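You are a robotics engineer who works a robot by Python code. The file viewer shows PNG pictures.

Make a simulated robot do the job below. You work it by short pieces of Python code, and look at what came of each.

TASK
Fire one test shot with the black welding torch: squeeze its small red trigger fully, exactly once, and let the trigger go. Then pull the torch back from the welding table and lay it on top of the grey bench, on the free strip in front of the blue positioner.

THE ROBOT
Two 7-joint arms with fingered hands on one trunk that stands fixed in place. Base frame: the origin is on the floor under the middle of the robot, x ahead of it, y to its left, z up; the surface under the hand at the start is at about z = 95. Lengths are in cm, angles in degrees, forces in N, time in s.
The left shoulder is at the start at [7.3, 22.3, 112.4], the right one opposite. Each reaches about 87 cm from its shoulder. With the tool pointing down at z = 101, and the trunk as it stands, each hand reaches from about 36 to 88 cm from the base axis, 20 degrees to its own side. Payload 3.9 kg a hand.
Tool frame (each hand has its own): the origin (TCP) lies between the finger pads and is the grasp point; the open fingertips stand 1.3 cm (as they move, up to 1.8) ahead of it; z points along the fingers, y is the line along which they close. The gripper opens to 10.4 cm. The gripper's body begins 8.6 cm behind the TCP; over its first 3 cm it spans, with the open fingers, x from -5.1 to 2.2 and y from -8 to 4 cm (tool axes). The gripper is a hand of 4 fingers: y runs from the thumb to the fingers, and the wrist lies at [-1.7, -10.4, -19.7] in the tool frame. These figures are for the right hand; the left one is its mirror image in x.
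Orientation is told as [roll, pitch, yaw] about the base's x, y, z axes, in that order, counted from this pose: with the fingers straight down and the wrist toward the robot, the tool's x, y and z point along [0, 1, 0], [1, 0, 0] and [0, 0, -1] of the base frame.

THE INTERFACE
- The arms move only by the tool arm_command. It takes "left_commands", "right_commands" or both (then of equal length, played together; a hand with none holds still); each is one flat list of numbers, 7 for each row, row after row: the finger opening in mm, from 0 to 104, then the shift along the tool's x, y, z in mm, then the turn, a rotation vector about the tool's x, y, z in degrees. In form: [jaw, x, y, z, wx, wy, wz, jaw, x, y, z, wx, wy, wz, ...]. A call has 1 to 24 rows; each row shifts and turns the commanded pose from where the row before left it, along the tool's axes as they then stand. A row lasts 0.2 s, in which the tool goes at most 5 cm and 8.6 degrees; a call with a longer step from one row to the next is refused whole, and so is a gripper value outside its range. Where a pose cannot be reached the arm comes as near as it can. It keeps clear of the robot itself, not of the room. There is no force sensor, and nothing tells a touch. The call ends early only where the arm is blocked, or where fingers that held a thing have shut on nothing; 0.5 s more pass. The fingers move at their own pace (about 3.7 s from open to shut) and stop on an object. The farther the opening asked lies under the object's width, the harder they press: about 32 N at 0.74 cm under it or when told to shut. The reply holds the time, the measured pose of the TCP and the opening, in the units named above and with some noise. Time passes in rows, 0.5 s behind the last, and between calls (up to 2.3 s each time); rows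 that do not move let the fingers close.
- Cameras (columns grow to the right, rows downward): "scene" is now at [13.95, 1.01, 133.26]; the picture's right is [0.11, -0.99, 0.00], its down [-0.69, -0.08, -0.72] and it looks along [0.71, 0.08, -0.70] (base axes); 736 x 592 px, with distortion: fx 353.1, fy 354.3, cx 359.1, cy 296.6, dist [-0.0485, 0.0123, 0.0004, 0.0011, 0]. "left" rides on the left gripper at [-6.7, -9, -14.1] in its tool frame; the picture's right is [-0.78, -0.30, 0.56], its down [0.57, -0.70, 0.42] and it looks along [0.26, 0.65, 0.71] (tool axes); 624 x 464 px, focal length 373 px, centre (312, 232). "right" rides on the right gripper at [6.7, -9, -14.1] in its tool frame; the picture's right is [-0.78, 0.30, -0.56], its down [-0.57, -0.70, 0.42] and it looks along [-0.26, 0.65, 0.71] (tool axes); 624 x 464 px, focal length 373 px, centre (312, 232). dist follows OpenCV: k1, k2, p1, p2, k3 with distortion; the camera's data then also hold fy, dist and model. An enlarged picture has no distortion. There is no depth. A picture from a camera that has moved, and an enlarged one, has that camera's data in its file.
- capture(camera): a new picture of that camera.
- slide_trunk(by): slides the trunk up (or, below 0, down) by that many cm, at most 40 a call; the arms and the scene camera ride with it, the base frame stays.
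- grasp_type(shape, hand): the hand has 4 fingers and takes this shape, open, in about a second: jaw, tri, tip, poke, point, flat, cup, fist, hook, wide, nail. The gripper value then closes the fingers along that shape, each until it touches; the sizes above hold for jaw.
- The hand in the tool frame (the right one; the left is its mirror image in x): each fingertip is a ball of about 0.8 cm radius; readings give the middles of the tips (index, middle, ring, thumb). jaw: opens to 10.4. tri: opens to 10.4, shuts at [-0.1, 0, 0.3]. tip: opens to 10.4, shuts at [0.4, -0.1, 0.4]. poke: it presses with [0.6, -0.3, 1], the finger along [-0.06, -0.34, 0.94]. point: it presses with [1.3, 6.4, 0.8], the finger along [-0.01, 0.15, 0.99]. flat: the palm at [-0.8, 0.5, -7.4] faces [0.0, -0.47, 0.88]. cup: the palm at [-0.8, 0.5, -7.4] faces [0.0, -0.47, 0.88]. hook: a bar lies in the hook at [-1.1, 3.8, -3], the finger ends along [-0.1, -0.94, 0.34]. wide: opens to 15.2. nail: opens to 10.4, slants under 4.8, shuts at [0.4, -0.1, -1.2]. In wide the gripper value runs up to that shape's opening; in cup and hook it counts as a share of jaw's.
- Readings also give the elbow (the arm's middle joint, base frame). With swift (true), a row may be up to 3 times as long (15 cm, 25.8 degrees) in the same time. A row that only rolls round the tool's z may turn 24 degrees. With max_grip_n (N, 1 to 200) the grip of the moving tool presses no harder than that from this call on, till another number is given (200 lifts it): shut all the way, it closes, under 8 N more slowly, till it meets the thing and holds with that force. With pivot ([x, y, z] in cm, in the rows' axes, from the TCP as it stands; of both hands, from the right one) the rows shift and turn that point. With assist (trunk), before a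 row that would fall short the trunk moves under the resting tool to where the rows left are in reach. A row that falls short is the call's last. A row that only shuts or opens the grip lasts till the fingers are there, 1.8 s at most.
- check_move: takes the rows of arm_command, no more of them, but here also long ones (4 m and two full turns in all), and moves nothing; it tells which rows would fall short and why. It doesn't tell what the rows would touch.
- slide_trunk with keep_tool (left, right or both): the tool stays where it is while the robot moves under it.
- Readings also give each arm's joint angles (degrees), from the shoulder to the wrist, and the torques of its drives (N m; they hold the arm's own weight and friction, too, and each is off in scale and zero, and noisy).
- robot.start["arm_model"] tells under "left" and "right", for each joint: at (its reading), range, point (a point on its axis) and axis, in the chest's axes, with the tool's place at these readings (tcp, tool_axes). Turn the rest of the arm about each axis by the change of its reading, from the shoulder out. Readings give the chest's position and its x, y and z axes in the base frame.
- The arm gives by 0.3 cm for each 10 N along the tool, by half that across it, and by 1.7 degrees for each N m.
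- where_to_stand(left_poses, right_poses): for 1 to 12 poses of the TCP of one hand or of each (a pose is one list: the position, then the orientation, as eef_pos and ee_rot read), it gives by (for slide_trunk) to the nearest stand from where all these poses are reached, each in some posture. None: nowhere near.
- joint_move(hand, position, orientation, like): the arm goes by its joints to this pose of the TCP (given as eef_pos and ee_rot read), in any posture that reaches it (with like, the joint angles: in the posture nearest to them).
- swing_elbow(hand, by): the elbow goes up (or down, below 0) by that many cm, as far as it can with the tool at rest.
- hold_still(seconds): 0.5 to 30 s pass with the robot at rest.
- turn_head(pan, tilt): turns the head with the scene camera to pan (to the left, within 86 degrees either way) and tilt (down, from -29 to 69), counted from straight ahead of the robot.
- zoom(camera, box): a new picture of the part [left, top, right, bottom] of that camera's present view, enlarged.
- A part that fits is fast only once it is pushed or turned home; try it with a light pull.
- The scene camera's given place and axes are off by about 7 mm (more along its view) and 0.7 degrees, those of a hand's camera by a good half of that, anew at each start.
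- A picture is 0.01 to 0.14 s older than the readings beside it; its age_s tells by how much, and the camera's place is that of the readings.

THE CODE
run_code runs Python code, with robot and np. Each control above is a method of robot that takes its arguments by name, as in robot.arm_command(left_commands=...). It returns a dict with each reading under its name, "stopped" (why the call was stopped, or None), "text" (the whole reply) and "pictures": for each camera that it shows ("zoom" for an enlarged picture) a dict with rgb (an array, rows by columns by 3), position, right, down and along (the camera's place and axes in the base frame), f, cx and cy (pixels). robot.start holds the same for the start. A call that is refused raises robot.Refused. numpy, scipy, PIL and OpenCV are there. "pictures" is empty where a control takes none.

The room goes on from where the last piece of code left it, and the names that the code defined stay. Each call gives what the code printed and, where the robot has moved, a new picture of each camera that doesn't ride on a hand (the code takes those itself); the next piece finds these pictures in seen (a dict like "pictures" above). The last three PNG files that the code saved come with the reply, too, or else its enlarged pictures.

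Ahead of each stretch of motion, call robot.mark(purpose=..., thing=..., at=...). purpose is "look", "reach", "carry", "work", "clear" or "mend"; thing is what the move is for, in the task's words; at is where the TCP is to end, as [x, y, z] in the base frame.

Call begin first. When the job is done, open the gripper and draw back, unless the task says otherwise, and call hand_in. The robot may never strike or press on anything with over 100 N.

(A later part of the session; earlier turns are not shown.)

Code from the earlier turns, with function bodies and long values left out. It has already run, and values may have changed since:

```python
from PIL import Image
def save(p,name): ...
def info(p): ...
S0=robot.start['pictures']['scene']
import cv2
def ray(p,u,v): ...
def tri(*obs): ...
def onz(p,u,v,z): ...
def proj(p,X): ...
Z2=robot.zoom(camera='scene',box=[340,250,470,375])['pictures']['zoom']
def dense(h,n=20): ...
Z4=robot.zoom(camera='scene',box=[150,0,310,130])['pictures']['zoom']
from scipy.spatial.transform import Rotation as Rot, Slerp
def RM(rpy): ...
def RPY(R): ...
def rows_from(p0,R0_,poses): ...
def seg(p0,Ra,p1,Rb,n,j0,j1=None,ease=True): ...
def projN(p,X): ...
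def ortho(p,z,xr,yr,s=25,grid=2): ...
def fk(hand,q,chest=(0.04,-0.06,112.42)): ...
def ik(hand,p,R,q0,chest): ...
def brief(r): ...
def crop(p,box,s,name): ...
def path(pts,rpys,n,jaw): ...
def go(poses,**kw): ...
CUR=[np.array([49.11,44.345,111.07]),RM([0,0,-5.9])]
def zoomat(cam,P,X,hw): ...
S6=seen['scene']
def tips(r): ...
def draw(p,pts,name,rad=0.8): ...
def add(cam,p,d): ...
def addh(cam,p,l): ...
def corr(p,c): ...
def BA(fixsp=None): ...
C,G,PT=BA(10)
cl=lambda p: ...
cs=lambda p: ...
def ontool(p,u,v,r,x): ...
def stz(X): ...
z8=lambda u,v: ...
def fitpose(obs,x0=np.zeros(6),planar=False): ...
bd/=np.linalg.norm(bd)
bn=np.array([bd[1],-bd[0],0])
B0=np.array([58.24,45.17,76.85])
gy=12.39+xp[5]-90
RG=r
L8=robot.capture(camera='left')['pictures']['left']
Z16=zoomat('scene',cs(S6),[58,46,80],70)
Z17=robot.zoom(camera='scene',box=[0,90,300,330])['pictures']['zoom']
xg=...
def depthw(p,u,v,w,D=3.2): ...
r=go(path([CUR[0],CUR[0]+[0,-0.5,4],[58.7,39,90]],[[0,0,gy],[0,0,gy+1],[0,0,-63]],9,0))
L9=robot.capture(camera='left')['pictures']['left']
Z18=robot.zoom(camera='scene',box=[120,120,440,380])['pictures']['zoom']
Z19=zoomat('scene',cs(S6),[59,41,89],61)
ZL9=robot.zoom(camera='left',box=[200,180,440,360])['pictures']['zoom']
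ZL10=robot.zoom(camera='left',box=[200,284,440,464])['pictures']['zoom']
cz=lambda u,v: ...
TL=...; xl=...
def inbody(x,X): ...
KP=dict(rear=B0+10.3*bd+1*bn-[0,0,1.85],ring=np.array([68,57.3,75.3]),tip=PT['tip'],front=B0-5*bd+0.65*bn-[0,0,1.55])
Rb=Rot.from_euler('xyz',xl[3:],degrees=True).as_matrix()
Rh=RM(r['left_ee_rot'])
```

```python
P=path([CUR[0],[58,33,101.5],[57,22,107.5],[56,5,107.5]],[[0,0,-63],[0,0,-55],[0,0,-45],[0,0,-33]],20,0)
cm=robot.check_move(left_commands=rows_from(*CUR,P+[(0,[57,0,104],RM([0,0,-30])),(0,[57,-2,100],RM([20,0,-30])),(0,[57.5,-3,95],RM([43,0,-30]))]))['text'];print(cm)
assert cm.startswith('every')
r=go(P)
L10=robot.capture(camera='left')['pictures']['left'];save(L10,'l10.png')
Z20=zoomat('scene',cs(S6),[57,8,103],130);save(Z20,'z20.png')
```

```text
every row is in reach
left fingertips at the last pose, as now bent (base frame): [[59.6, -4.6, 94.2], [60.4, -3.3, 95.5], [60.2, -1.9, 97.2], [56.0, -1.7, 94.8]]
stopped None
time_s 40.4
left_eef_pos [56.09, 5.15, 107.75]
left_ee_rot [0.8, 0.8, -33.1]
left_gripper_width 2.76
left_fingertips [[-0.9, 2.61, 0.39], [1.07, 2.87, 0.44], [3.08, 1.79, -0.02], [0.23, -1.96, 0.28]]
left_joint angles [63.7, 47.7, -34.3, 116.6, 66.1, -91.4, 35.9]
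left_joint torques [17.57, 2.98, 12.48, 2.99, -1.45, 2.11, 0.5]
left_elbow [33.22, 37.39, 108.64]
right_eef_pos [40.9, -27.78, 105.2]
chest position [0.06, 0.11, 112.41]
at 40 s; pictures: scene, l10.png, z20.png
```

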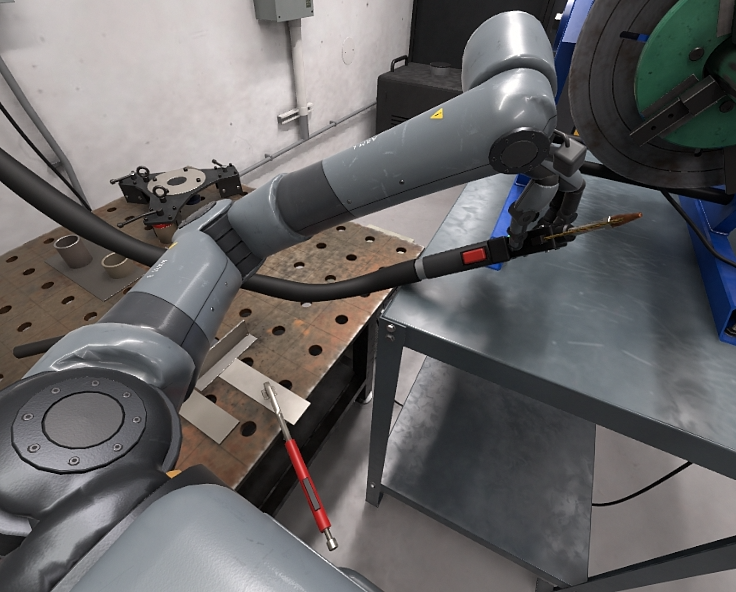

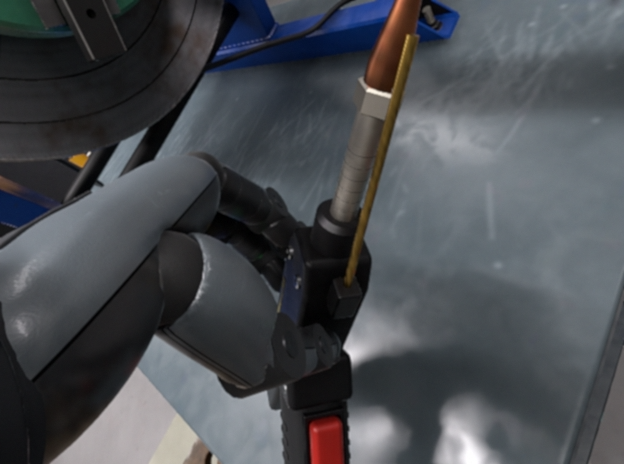

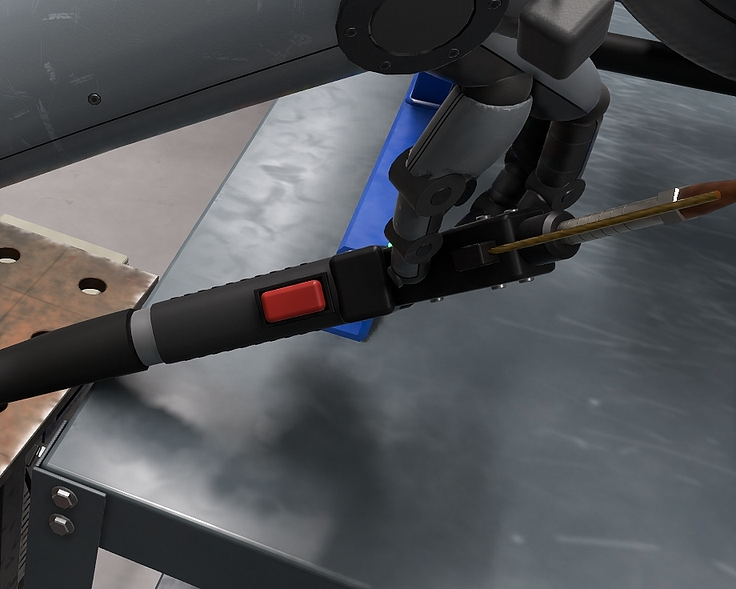

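```python
S7=seen['scene']
ZL11=robot.zoom(camera='left',box=[384,160,624,340])['pictures']['zoom']
Z21=robot.zoom(camera='scene',box=[540,190,736,390])['pictures']['zoom'];save(Z21,'z21.png')
ZL12=robot.zoom(camera='left',box=[340,0,500,120])['pictures']['zoom']
Image.fromarray(np.hstack([ZL11['rgb'],ZL12['rgb']]).astype(np.uint8)).save('zl11.png')
ZL13=robot.zoom(camera='left',box=[200,220,440,400])['pictures']['zoom'];save(ZL13,'zl13.png')
print(tri((cl(L10),497,265),(cs(Z20),595,402)))
for z in (91,92,93,94,95):
    a=[onz(cl(L10),*uv,z) for uv in [(624,268),(567,464)]];b=[onz(cs(Z20),*uv,z) for uv in [(40,465),(345,585)]]+[onz(cs(S7),736,448,z)];print(z,a,b)
```

```text
(array([ 49.15,  -1.38, 106.93]), [1.18, 1.18])
91 [array([46.37, -7.25, 91.  ]), array([45.3 ,  6.22, 91.  ])] [array([47.45, 21.52, 91.  ]), array([48.49,  3.1 , 91.  ]), array([ 51.38, -27.89,  91.  ])]
92 [array([46.3 , -6.88, 92.  ]), array([45.26,  6.16, 92.  ])] [array([46.63, 21.13, 92.  ]), array([47.64,  3.14, 92.  ]), array([ 50.47, -27.15,  92.  ])]
93 [array([46.23, -6.52, 93.  ]), array([45.22,  6.1 , 93.  ])] [array([45.81, 20.75, 93.  ]), array([46.8 ,  3.17, 93.  ]), array([ 49.56, -26.4 ,  93.  ])]
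94 [array([46.16, -6.15, 94.  ]), array([45.19,  6.03, 94.  ])] [array([44.99, 20.36, 94.  ]), array([45.95,  3.2 , 94.  ]), array([ 48.65, -25.66,  94.  ])]
95 [array([46.1 , -5.79, 95.  ]), array([45.15,  5.97, 95.  ])] [array([44.17, 19.97, 95.  ]), array([45.11,  3.24, 95.  ]), array([ 47.74, -24.92,  95.  ])]
at 40 s; pictures: z21.png, zl11.png, zl13.png
```

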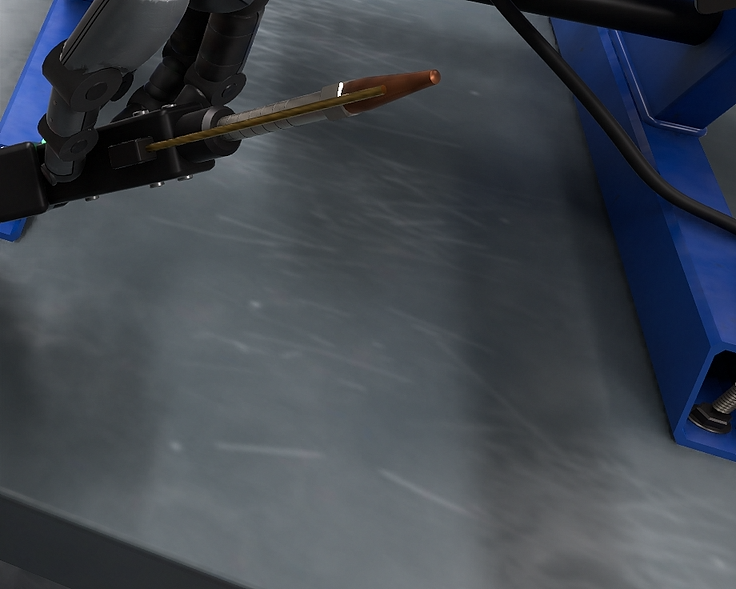

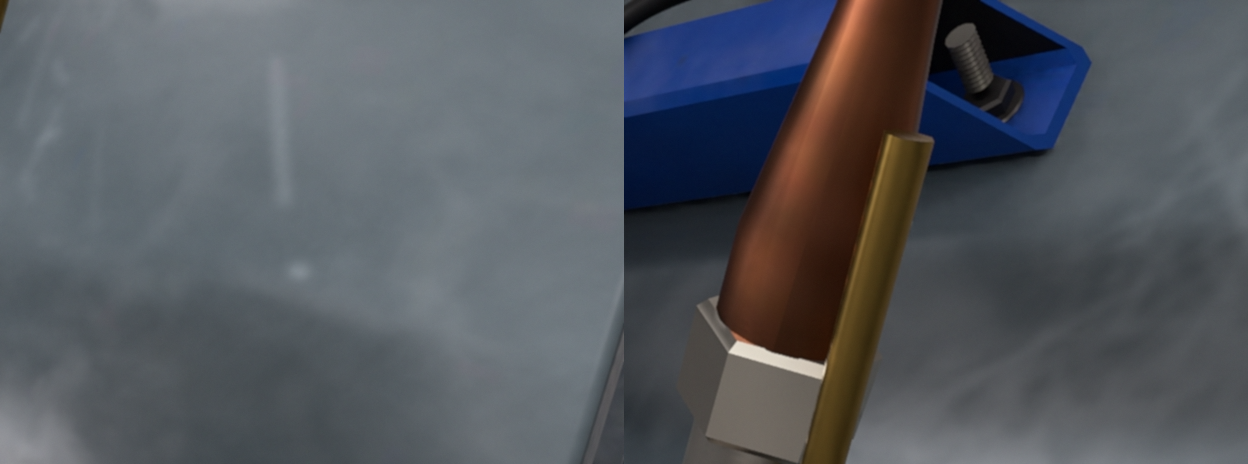

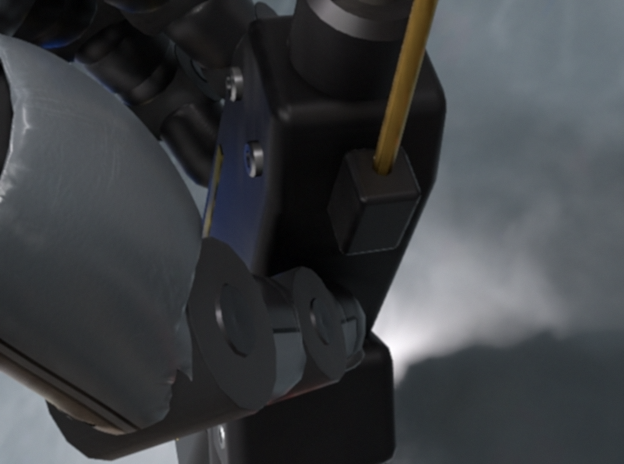

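```python
for a,b in [((299,271),(176,446)),((283,206),(216,446)),((276,57),(323,455))]: print(tri((cl(ZL11),*a),(cs(Z21),*b)))
print('rfoot',tri((cl(ZL12),1050-624,150),(cs(Z21),676,441)))
print('wire',tri((cl(ZL12),909-624,138),(cs(Z21),384,90)))
xm,TM=fitpose([(cs(Z21),dict(tip=(436,76),wire=(384,90),s2b=(158,186),s3b=(186,180),s1b=(92,200),s2=(141,109),s3=(169,104))),(cl(ZL13),dict(s2=(250,160),s3=(231,84),y2=(219,147),h1=(221,436))),(cl(ZL12),dict(wire=(285,138)))],x0=np.array([-3,-40,28,-10,40,45.]))
print('now',inbody(xm,tips(r)));print({k:TM(v) for k,v in KP.items()})
Rb=Rot.from_euler('xyz',xm[3:],degrees=True).as_matrix();Rh=RM(r['left_ee_rot'])
print('body axes in tool',Rh.T@Rb@bd,Rh.T@Rb@bn,'hand rpy for flat torch',RPY(Rb.T@Rh),'tcp in body',inbody(xm,r['left_eef_pos']))
for p,uv in [(S0,(253,337)),(S0,(668,350)),(S0,(322,123)),(S0,(334,257)),(S0,(351,257)),(S0,(529,263)),(S0,(547,264))]: print(uv,onz(cs(p),*uv,94.8))
```

```text
(array([52.65, -3.55, 95.05]), [0.02, 0.02])
(array([53.82, -5.28, 94.94]), [0.02, 0.02])
(array([55.88, -9.87, 95.06]), [0.04, 0.04])
rfoot (array([ 66.14, -24.99,  95.21]), [0.01, 0.01])
wire (array([ 50.13,  -2.46, 116.53]), [0.01, 0.01])
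pose [ -3.   -38.03  28.16 -10.25  43.99  37.41] rms mrad 1.8859247622264221
now [[-1.    3.16 -0.26]
 [ 0.42  3.3   1.12]
 [ 1.45  2.1   2.82]
 [-0.46 -1.47  0.39]]
{'rear': array([59.98,  9.92, 98.26]), 'ring': array([52.23, 17.56, 97.44]), 'tip': array([ 50.21,  -3.56, 117.41]), 'front': array([ 53.57,   1.44, 109.28])}
body axes in tool [0.7  0.04 0.72] [-0.06  1.    0.01] hand rpy for flat torch [ 45.59  -2.88 -75.52] tcp in body [-0.75  0.5   0.52]
(253, 337) [44.24 19.84 94.8 ]
(668, 350) [ 48.24 -40.99  94.8 ]
(322, 123) [138.43  26.66  94.8 ]
(334, 257) [64.48 10.93 94.8 ]
(351, 257) [64.83  7.79 94.8 ]
(529, 263) [ 66.85 -25.15  94.8 ]
(547, 264) [ 66.95 -28.48  94.8 ]
at 40 s; pictures: none, as the robot has not moved
```

```python
ss=lambda t:(lambda u:3*u*u-2*u**3)(min(1,max(0,t)))
Rb0=Rb.copy();Rb1=Rot.from_euler('z',60-12.39,degrees=True).as_matrix()
ring0=TM(KP['ring']);ring1=np.array([53.3,11.8,95.3])
rel_p=Rb0.T@(np.array(r['left_eef_pos'])-ring0);rel_R=Rb0.T@Rh
dp=CUR[0]-np.array(r['left_eef_pos']);dR=Rot.from_matrix(CUR[1]@Rh.T).as_rotvec()
sl=Slerp([0,1],Rot.from_matrix([Rb0,Rb1]))
def lay(u,w):
    B=sl(w).as_matrix();q=ring0+(ring1-ring0)*np.array([u,u,u**3])
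    Rr=Rot.from_rotvec(dR*(1-w)).as_matrix()@B@rel_R@Rot.from_euler('y',-4*w,degrees=True).as_matrix()
    return (0,q+B@rel_p+dp*(1-w),Rr)
n=20;P=[lay(ss(i/n/0.5),0.9*ss((i/n-0.3)/0.7)) for i in range(1,n+1)]
for j,p,R_ in P[::3]+[P[-1],lay(1,1)]: print(p,RPY(R_),'cam',p+R_@[-6.7,-9,-14.1],'wrist',p+R_@[1.7,-10.4,-19.7])
print(robot.check_move(left_commands=rows_from(*CUR,P+[lay(1,1)]))['text'])
q,e=ik('left',lay(1,1)[1],lay(1,1)[2],r['left_joint angles'],np.array([0,0,112.4]));print(q,e,fk('left',q)[2])
```

```text
[ 56.03   4.84 107.5 ] [  0.   0. -33.] cam [ 44.83   4.12 121.6 ] wrist [ 48.23  11.93 127.2 ]
[ 56.38   2.97 107.41] [  0.   0. -33.] cam [ 45.18   2.25 121.51] wrist [ 48.58  10.06 127.11]
[ 56.8    0.4  106.39] [  0.55  -0.01 -32.92] cam [ 45.53  -0.44 120.43] wrist [ 48.89   7.33 126.1 ]
[ 56.54  -1.79 104.21] [  7.43  -0.18 -31.9 ] cam [ 44.39  -4.2  117.3 ] wrist [ 47.2    3.01 123.93]
[ 55.96  -3.08 102.17] [ 18.73  -0.76 -30.35] cam [ 42.57  -7.84 113.25] wrist [ 44.38  -1.76 121.23]
[55.69 -3.99 99.88] [ 30.02  -1.67 -29.01] cam [ 41.36 -10.74 108.46] wrist [ 42.07  -6.03 117.47]
[55.68 -4.34 98.4 ] [ 36.89  -2.36 -28.32] cam [ 40.94 -12.1  105.28] wrist [ 40.96  -8.29 114.73]
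[55.68 -4.36 98.28] [ 37.44  -2.42 -28.27] cam [ 40.92 -12.19 105.02] wrist [ 40.88  -8.46 114.5 ]
[55.74 -4.48 97.37] [ 41.59  -2.88 -27.91] cam [ 40.8  -12.83 103.01] wrist [ 40.33  -9.68 112.69]
every row is in reach
left fingertips at the last pose, as now bent (base frame): [[58.0, -6.0, 96.6], [58.8, -4.7, 98.0], [58.5, -3.2, 99.5], [54.2, -3.2, 97.2]]
[  77.4    26.16  -75.46  108.14   26.04 -104.13   48.33] 0.0016353453632854172 [array([  7.02,  15.28, 112.43]), array([  9.03,  21.75, 113.97]), array([ 17.39,  23.6 , 112.58]), array([ 37.51,  25.  , 109.11]), array([ 39.24,  13.86, 108.3 ]), array([ 40.34,  -9.7 , 112.66]), array([ 44.77,  -8.75, 109.55])]
at 40 s; pictures: scene
```

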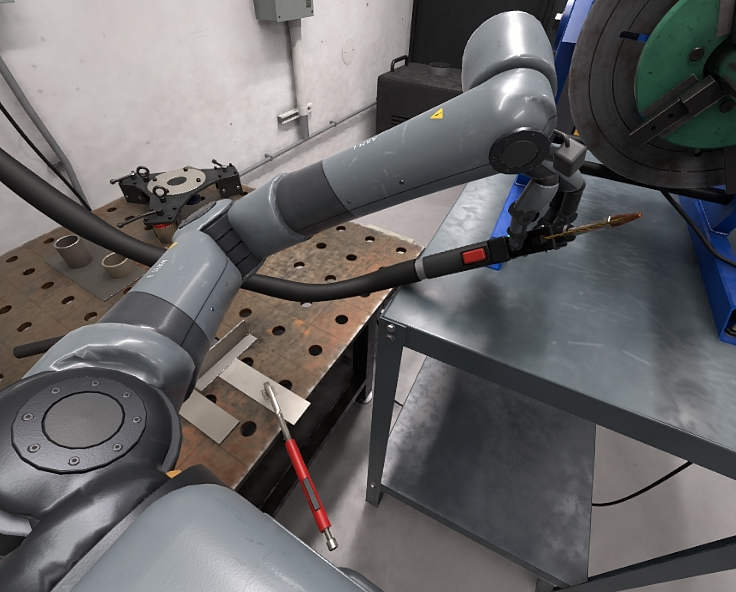

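```python
robot.mark(purpose='carry',thing='black welding torch',at=[55.7,-4.5,97.4])
r=go(P)
L11=robot.capture(camera='left')['pictures']['left'];save(L11,'l11.png')
Z22=zoomat('scene',cs(S6),[55,-2,97],150);save(Z22,'z22.png')
```

```text
stopped None
time_s 44.8
left_eef_pos [55.87, -4.27, 98.3]
left_ee_rot [37.7, -1.8, -28.5]
left_gripper_width 2.78
left_fingertips [[-0.9, 2.61, 0.39], [1.07, 2.87, 0.44], [3.14, 1.98, 0.05], [-0.05, -1.92, 0.3]]
left_joint angles [78.6, 28.8, -73.3, 109.9, 31.1, -101.9, 48.8]
left_joint torques [17.37, 2.94, 12.7, 1.81, -2.47, -0.32, 0.31]
left_elbow [37.43, 26.29, 110.03]
right_eef_pos [40.89, -27.98, 105.09]
chest position [0.05, -0.12, 112.31]
at 45 s; pictures: scene, l11.png, z22.png
```

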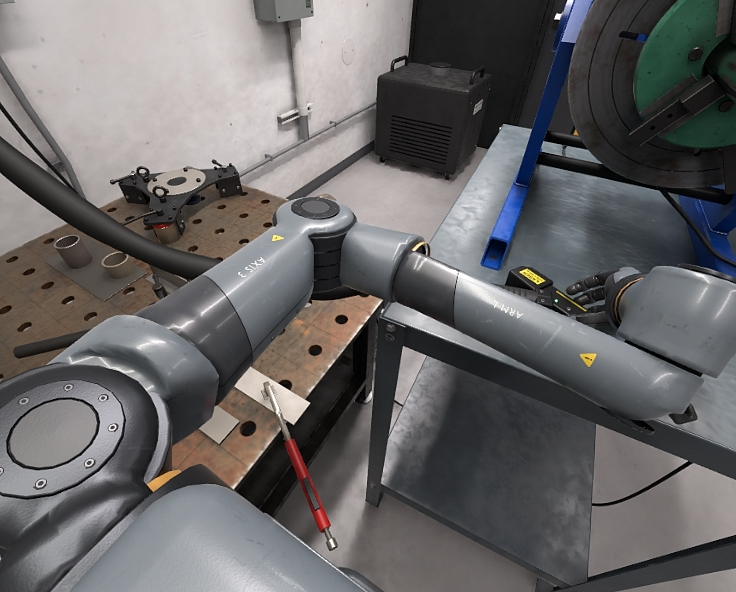

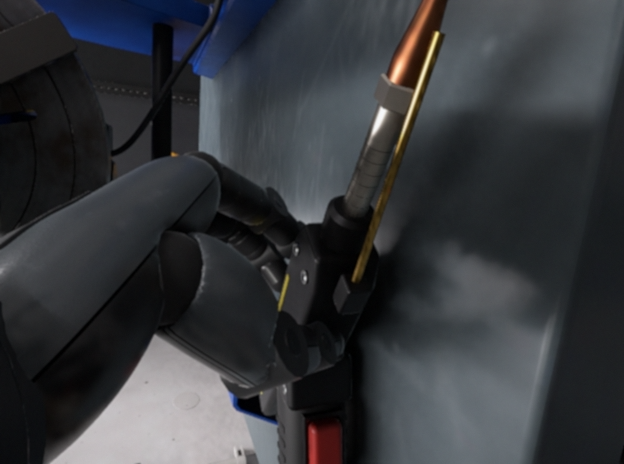

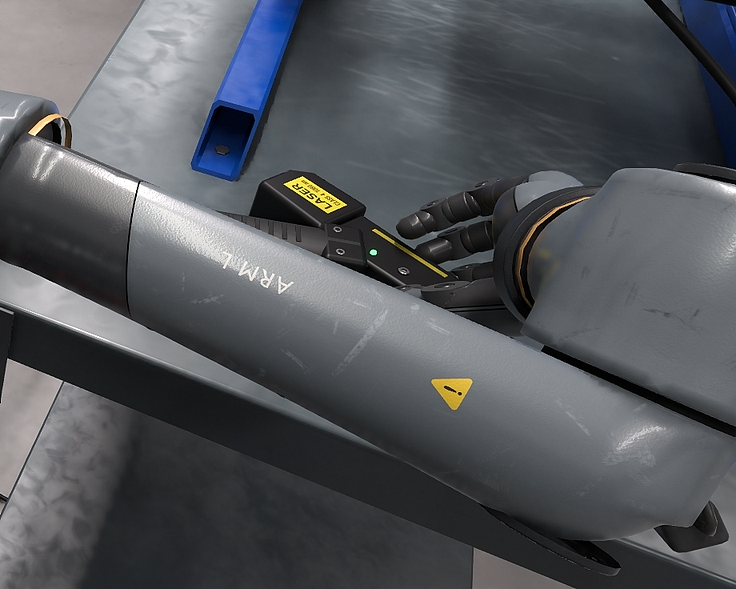

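```python
xn,TN=fitpose([(cs(Z22),dict(led=(373.5,252.5),s1=(403.5,270.5),h1=(340.5,251.5),h2=(338,229),y1=(373,228),y2=(446,275))),(cl(L11),dict(s2=(303.5,277),s3=(295,250),wire=(438,33),y2=(288,275),h1=(284,390)))],x0=np.array([-3,-48,19,0,5,47.]))
print('now',inbody(xn,tips(r)));KP['blk']=B0+5*bd+1*bn-[0,0,1.85];print({k:TN(v) for k,v in KP.items()})
Rb=Rot.from_euler('xyz',xn[3:],degrees=True).as_matrix();Rh=RM(r['left_ee_rot'])
print('hand rpy for flat torch',RPY(Rot.from_euler('z',xn[5],degrees=True).as_matrix()@Rb.T@Rh),'tcp in body',inbody(xn,r['left_eef_pos']))
```

```text
pose [ -3.58 -47.29  20.68   0.61   5.21  47.36] rms mrad 1.59960157199147
now [[-0.93  3.32 -0.17]
 [ 0.56  3.46  1.14]
 [ 1.79  2.43  2.77]
 [-0.49 -1.25  0.18]]
{'rear': array([61.46,  4.8 , 94.95]), 'ring': array([53.13, 11.83, 95.41]), 'tip': array([ 48.68, -16.75,  98.95]), 'front': array([53.52, -8.18, 96.58]), 'blk': array([58.81,  0.23, 95.41])}
hand rpy for flat torch [ 42.62  -3.65 -28.71] tcp in body [-0.6   0.65  0.56]
at 45 s; pictures: none, as the robot has not moved
```

```python
r=go(seg(CUR[0],CUR[1],[55.74,-4.45,97.35],RM([42.2,-3.2,-28.2]),4,0))
assert not r['stopped']
robot.mark(purpose='clear',thing='black welding torch',at=[55.74,-4.45,97.35])
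r=go([(62,CUR[0],CUR[1])])
L12=robot.capture(camera='left')['pictures']['left'];save(L12,'l12.png')
Z23=zoomat('scene',cs(S6),[55,-2,97],150);save(Z23,'z23.png')
```

```text
stopped None
time_s 46.1
left_eef_pos [55.85, -4.32, 97.49]
left_ee_rot [42.2, -2.8, -28.4]
left_gripper_width 2.78
left_fingertips [[-0.9, 2.61, 0.39], [1.07, 2.87, 0.44], [3.19, 2.12, 0.1], [-0.05, -1.92, 0.3]]
left_joint angles [79.5, 27.2, -77.1, 108.7, 27.8, -103.3, 49.3]
left_joint torques [15.84, 2.51, 12.06, 1.93, -2.31, -0.35, 0.27]
left_elbow [37.63, 25.06, 110.2]
right_eef_pos [40.88, -27.98, 105.1]
chest position [0.05, -0.1, 112.32]
stopped None
time_s 48.4
left_eef_pos [55.87, -4.34, 97.44]
left_ee_rot [42.0, -3.2, -28.0]
left_gripper_width 6.23
left_fingertips [[-1.0, 3.89, 0.45], [1.1, 3.88, 0.39], [3.31, 3.86, 0.11], [0.04, -4.12, 0.27]]
left_joint angles [79.4, 27.1, -77.1, 108.5, 27.5, -103.4, 49.9]
left_joint torques [13.69, 3.32, 11.07, 2.05, -1.54, -0.35, 0.14]
left_elbow [37.46, 25.27, 109.88]
right_eef_pos [40.84, -28.0, 105.11]
chest position [0.0, -0.13, 112.32]
at 48 s; pictures: scene, l12.png, z23.png
```

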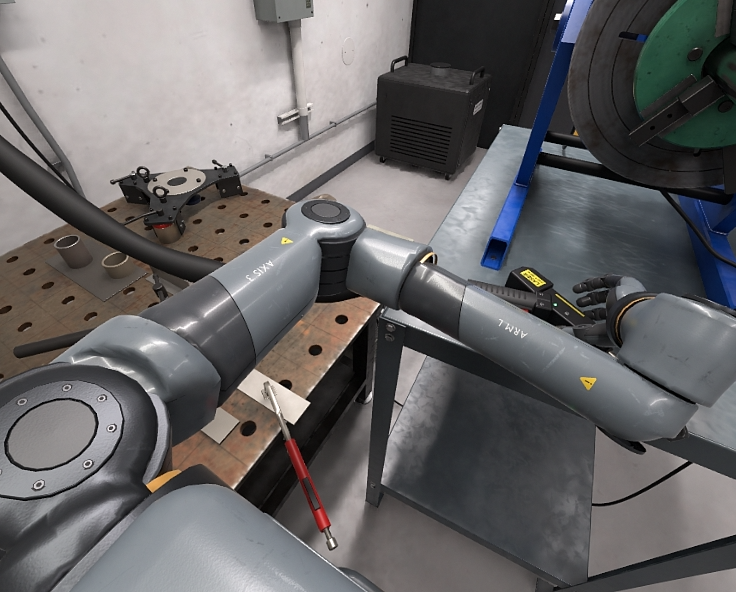

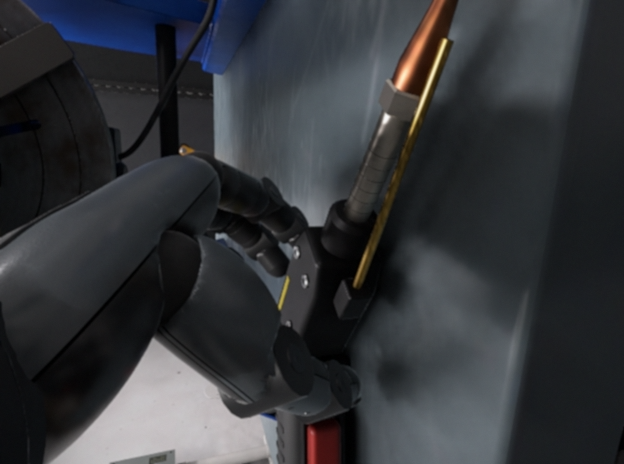

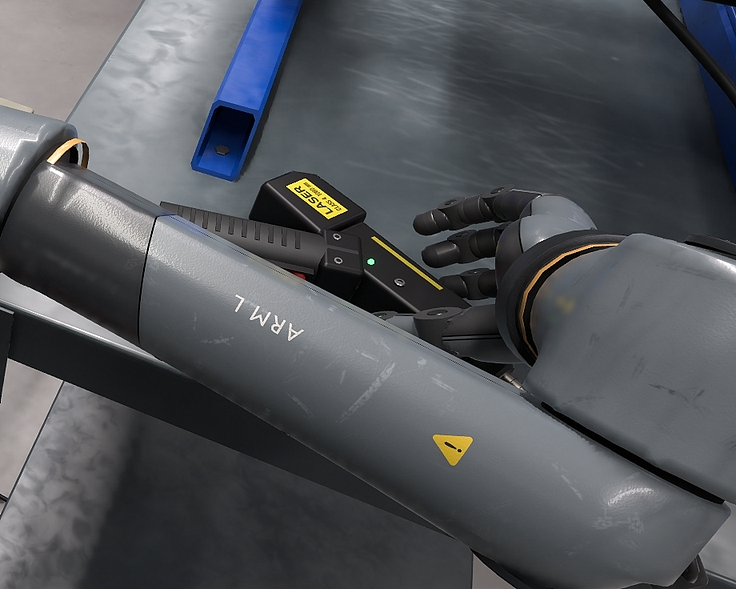

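```python
a0=[42.2,-3.2,-28.2]
P=path([CUR[0],CUR[0]+[-0.4,-0.5,4.5],[53,-1.5,108],[49,3,114]],[a0,a0,[28,-2,-28],[12,0,-28]],13,lambda s:62 if s<0.25 else 90)
cm=robot.check_move(left_commands=rows_from(*CUR,P))['text'];print(cm)
assert cm.startswith('every')
q=r['left_joint angles']
for j,p,R_ in P: q,e=ik('left',p,R_,q,np.array([0,0,112.4]))
el=fk('left',q)[2][3];print(q,el);assert el[1]<39 and el[2]>108
robot.mark(purpose='clear',thing='black welding torch',at=[49,3,114])
r=go(P)
L13=robot.capture(camera='left')['pictures']['left'];save(L13,'l13.png')
Z24=zoomat('scene',cs(S6),[53,0,97],180);save(Z24,'z24.png')
```

```text
every row is in reach
left fingertips at the last pose, as now bent (base frame): [[52.1, 0.4, 113.4], [53.1, 2.3, 113.9], [54.0, 4.2, 114.6], [45.6, 5.0, 113.7]]
[  72.82   40.07  -33.39  125.42   61.17 -113.     47.1 ] [ 35.78  32.78 111.27]
stopped None
time_s 51.5
left_eef_pos [49.18, 3.15, 114.04]
left_ee_rot [11.9, -0.1, -28.0]
left_gripper_width 8.92
left_fingertips [[-1.21, 5.17, 0.43], [1.07, 5.23, 0.43], [3.41, 5.2, -0.01], [0.05, -5.35, 0.19]]
left_joint angles [81.4, 52.7, -42.6, 126.6, 71.5, -101.0, 51.8]
left_joint torques [13.29, 3.23, 9.0, -1.35, -1.36, 0.17, 0.16]
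left_elbow [34.16, 36.76, 117.19]
right_eef_pos [40.99, -27.97, 105.28]
chest position [-0.05, 0.05, 112.38]
at 51 s; pictures: scene, l13.png, z24.png
```

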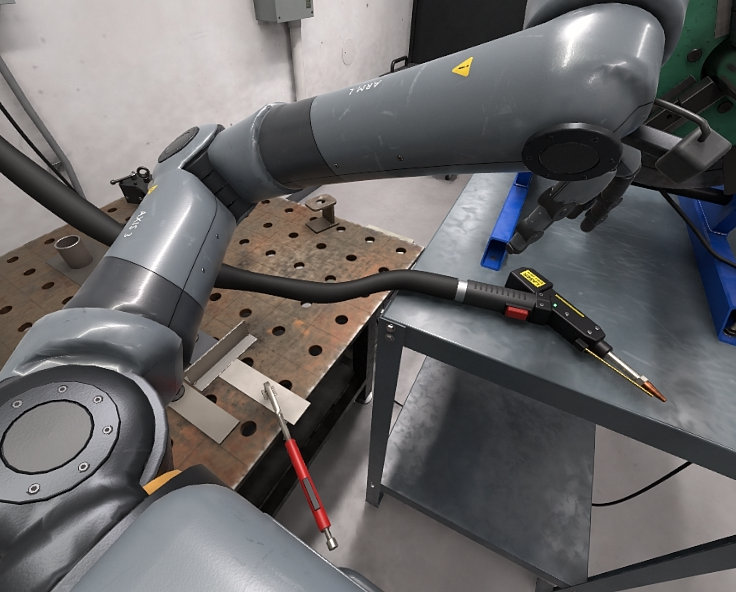

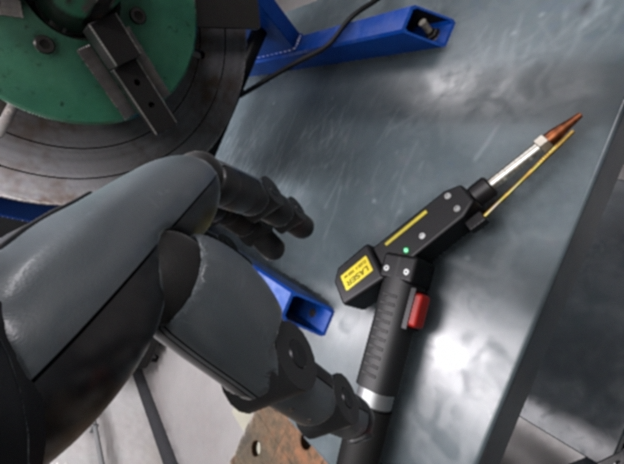

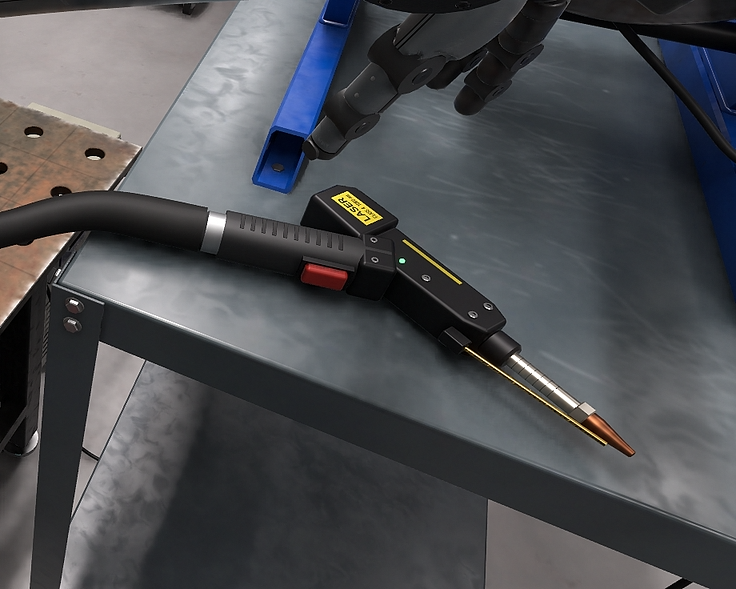

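```python
r=robot.hold_still(seconds=3)
Z25=zoomat('scene',cs(S6),[53,0,97],180);save(Z25,'z25.png')
xf,TE=fitpose([(cs(Z24),dict(led=(402,261),s1=(425.5,278),s2=(473.5,314),s3=(488,306.5),h1=(375,260),h2=(373.5,240),tip=(633,454))),(cl(L13),dict(led=(406,250),s1=(422,235.5),s2=(457,208.5),s3=(448,196),tip=(581,116)))],x0=xn)
print({k:TE(v) for k,v in KP.items()})
g=lambda p:cv2.cvtColor(np.asarray(p['rgb']).astype(np.uint8),cv2.COLOR_RGB2GRAY)[180:340,290:510].astype(np.float32)
print('drift px',cv2.phaseCorrelate(g(Z24),g(Z25)))
R3=robot.capture(camera='right')['pictures']['right'];save(R3,'r3.png')
```

```text
pose [ -3.28 -47.58  19.71   0.58   0.68  46.6 ] rms mrad 0.8157326384970558
{'rear': array([62.06,  4.66, 94.61]), 'ring': array([53.79, 11.77, 95.03]), 'tip': array([ 48.83, -16.9 ,  96.67]), 'front': array([53.88, -8.28, 95.06]), 'blk': array([59.33,  0.12, 94.66])}
drift px ((0.4932001989048871, -4.2782957535791866e-05), 0.9935959426561991)
at 54 s; pictures: scene, z25.png, r3.png
```

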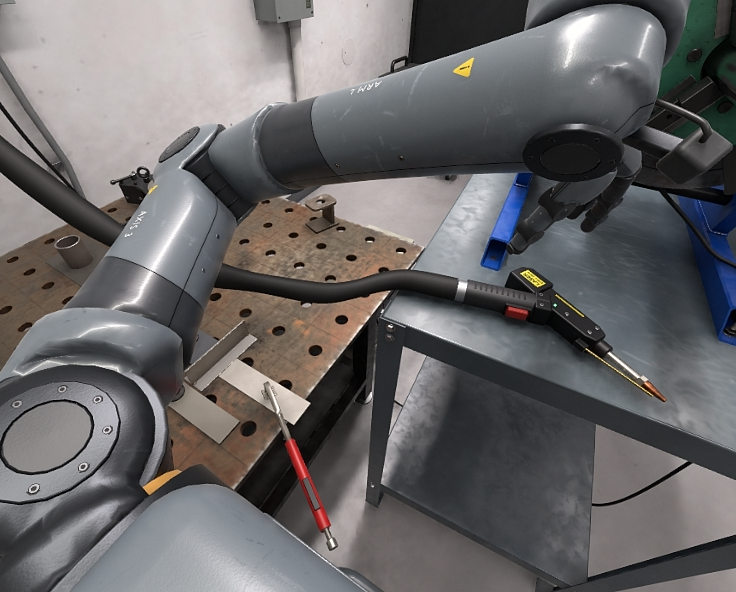

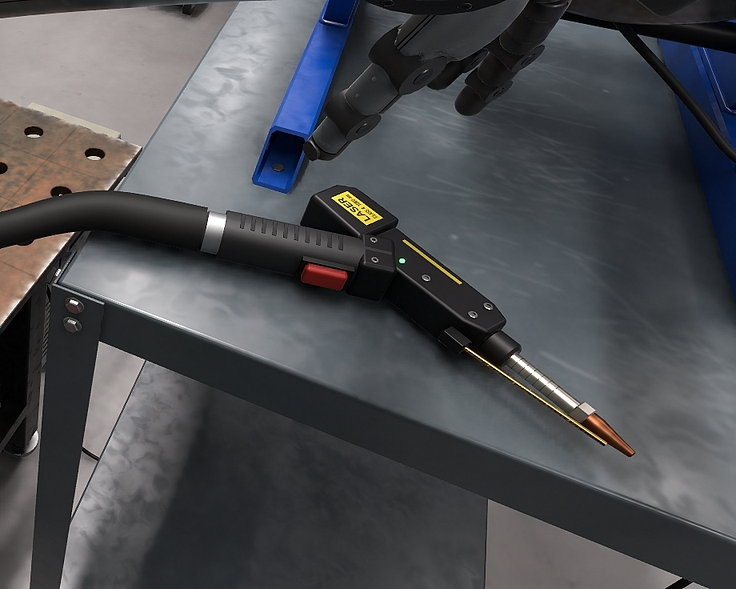

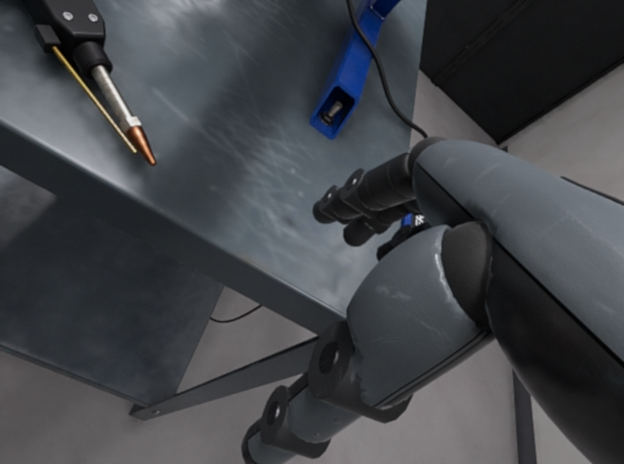

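Request:
hand_in()

```text
Handed in.
```

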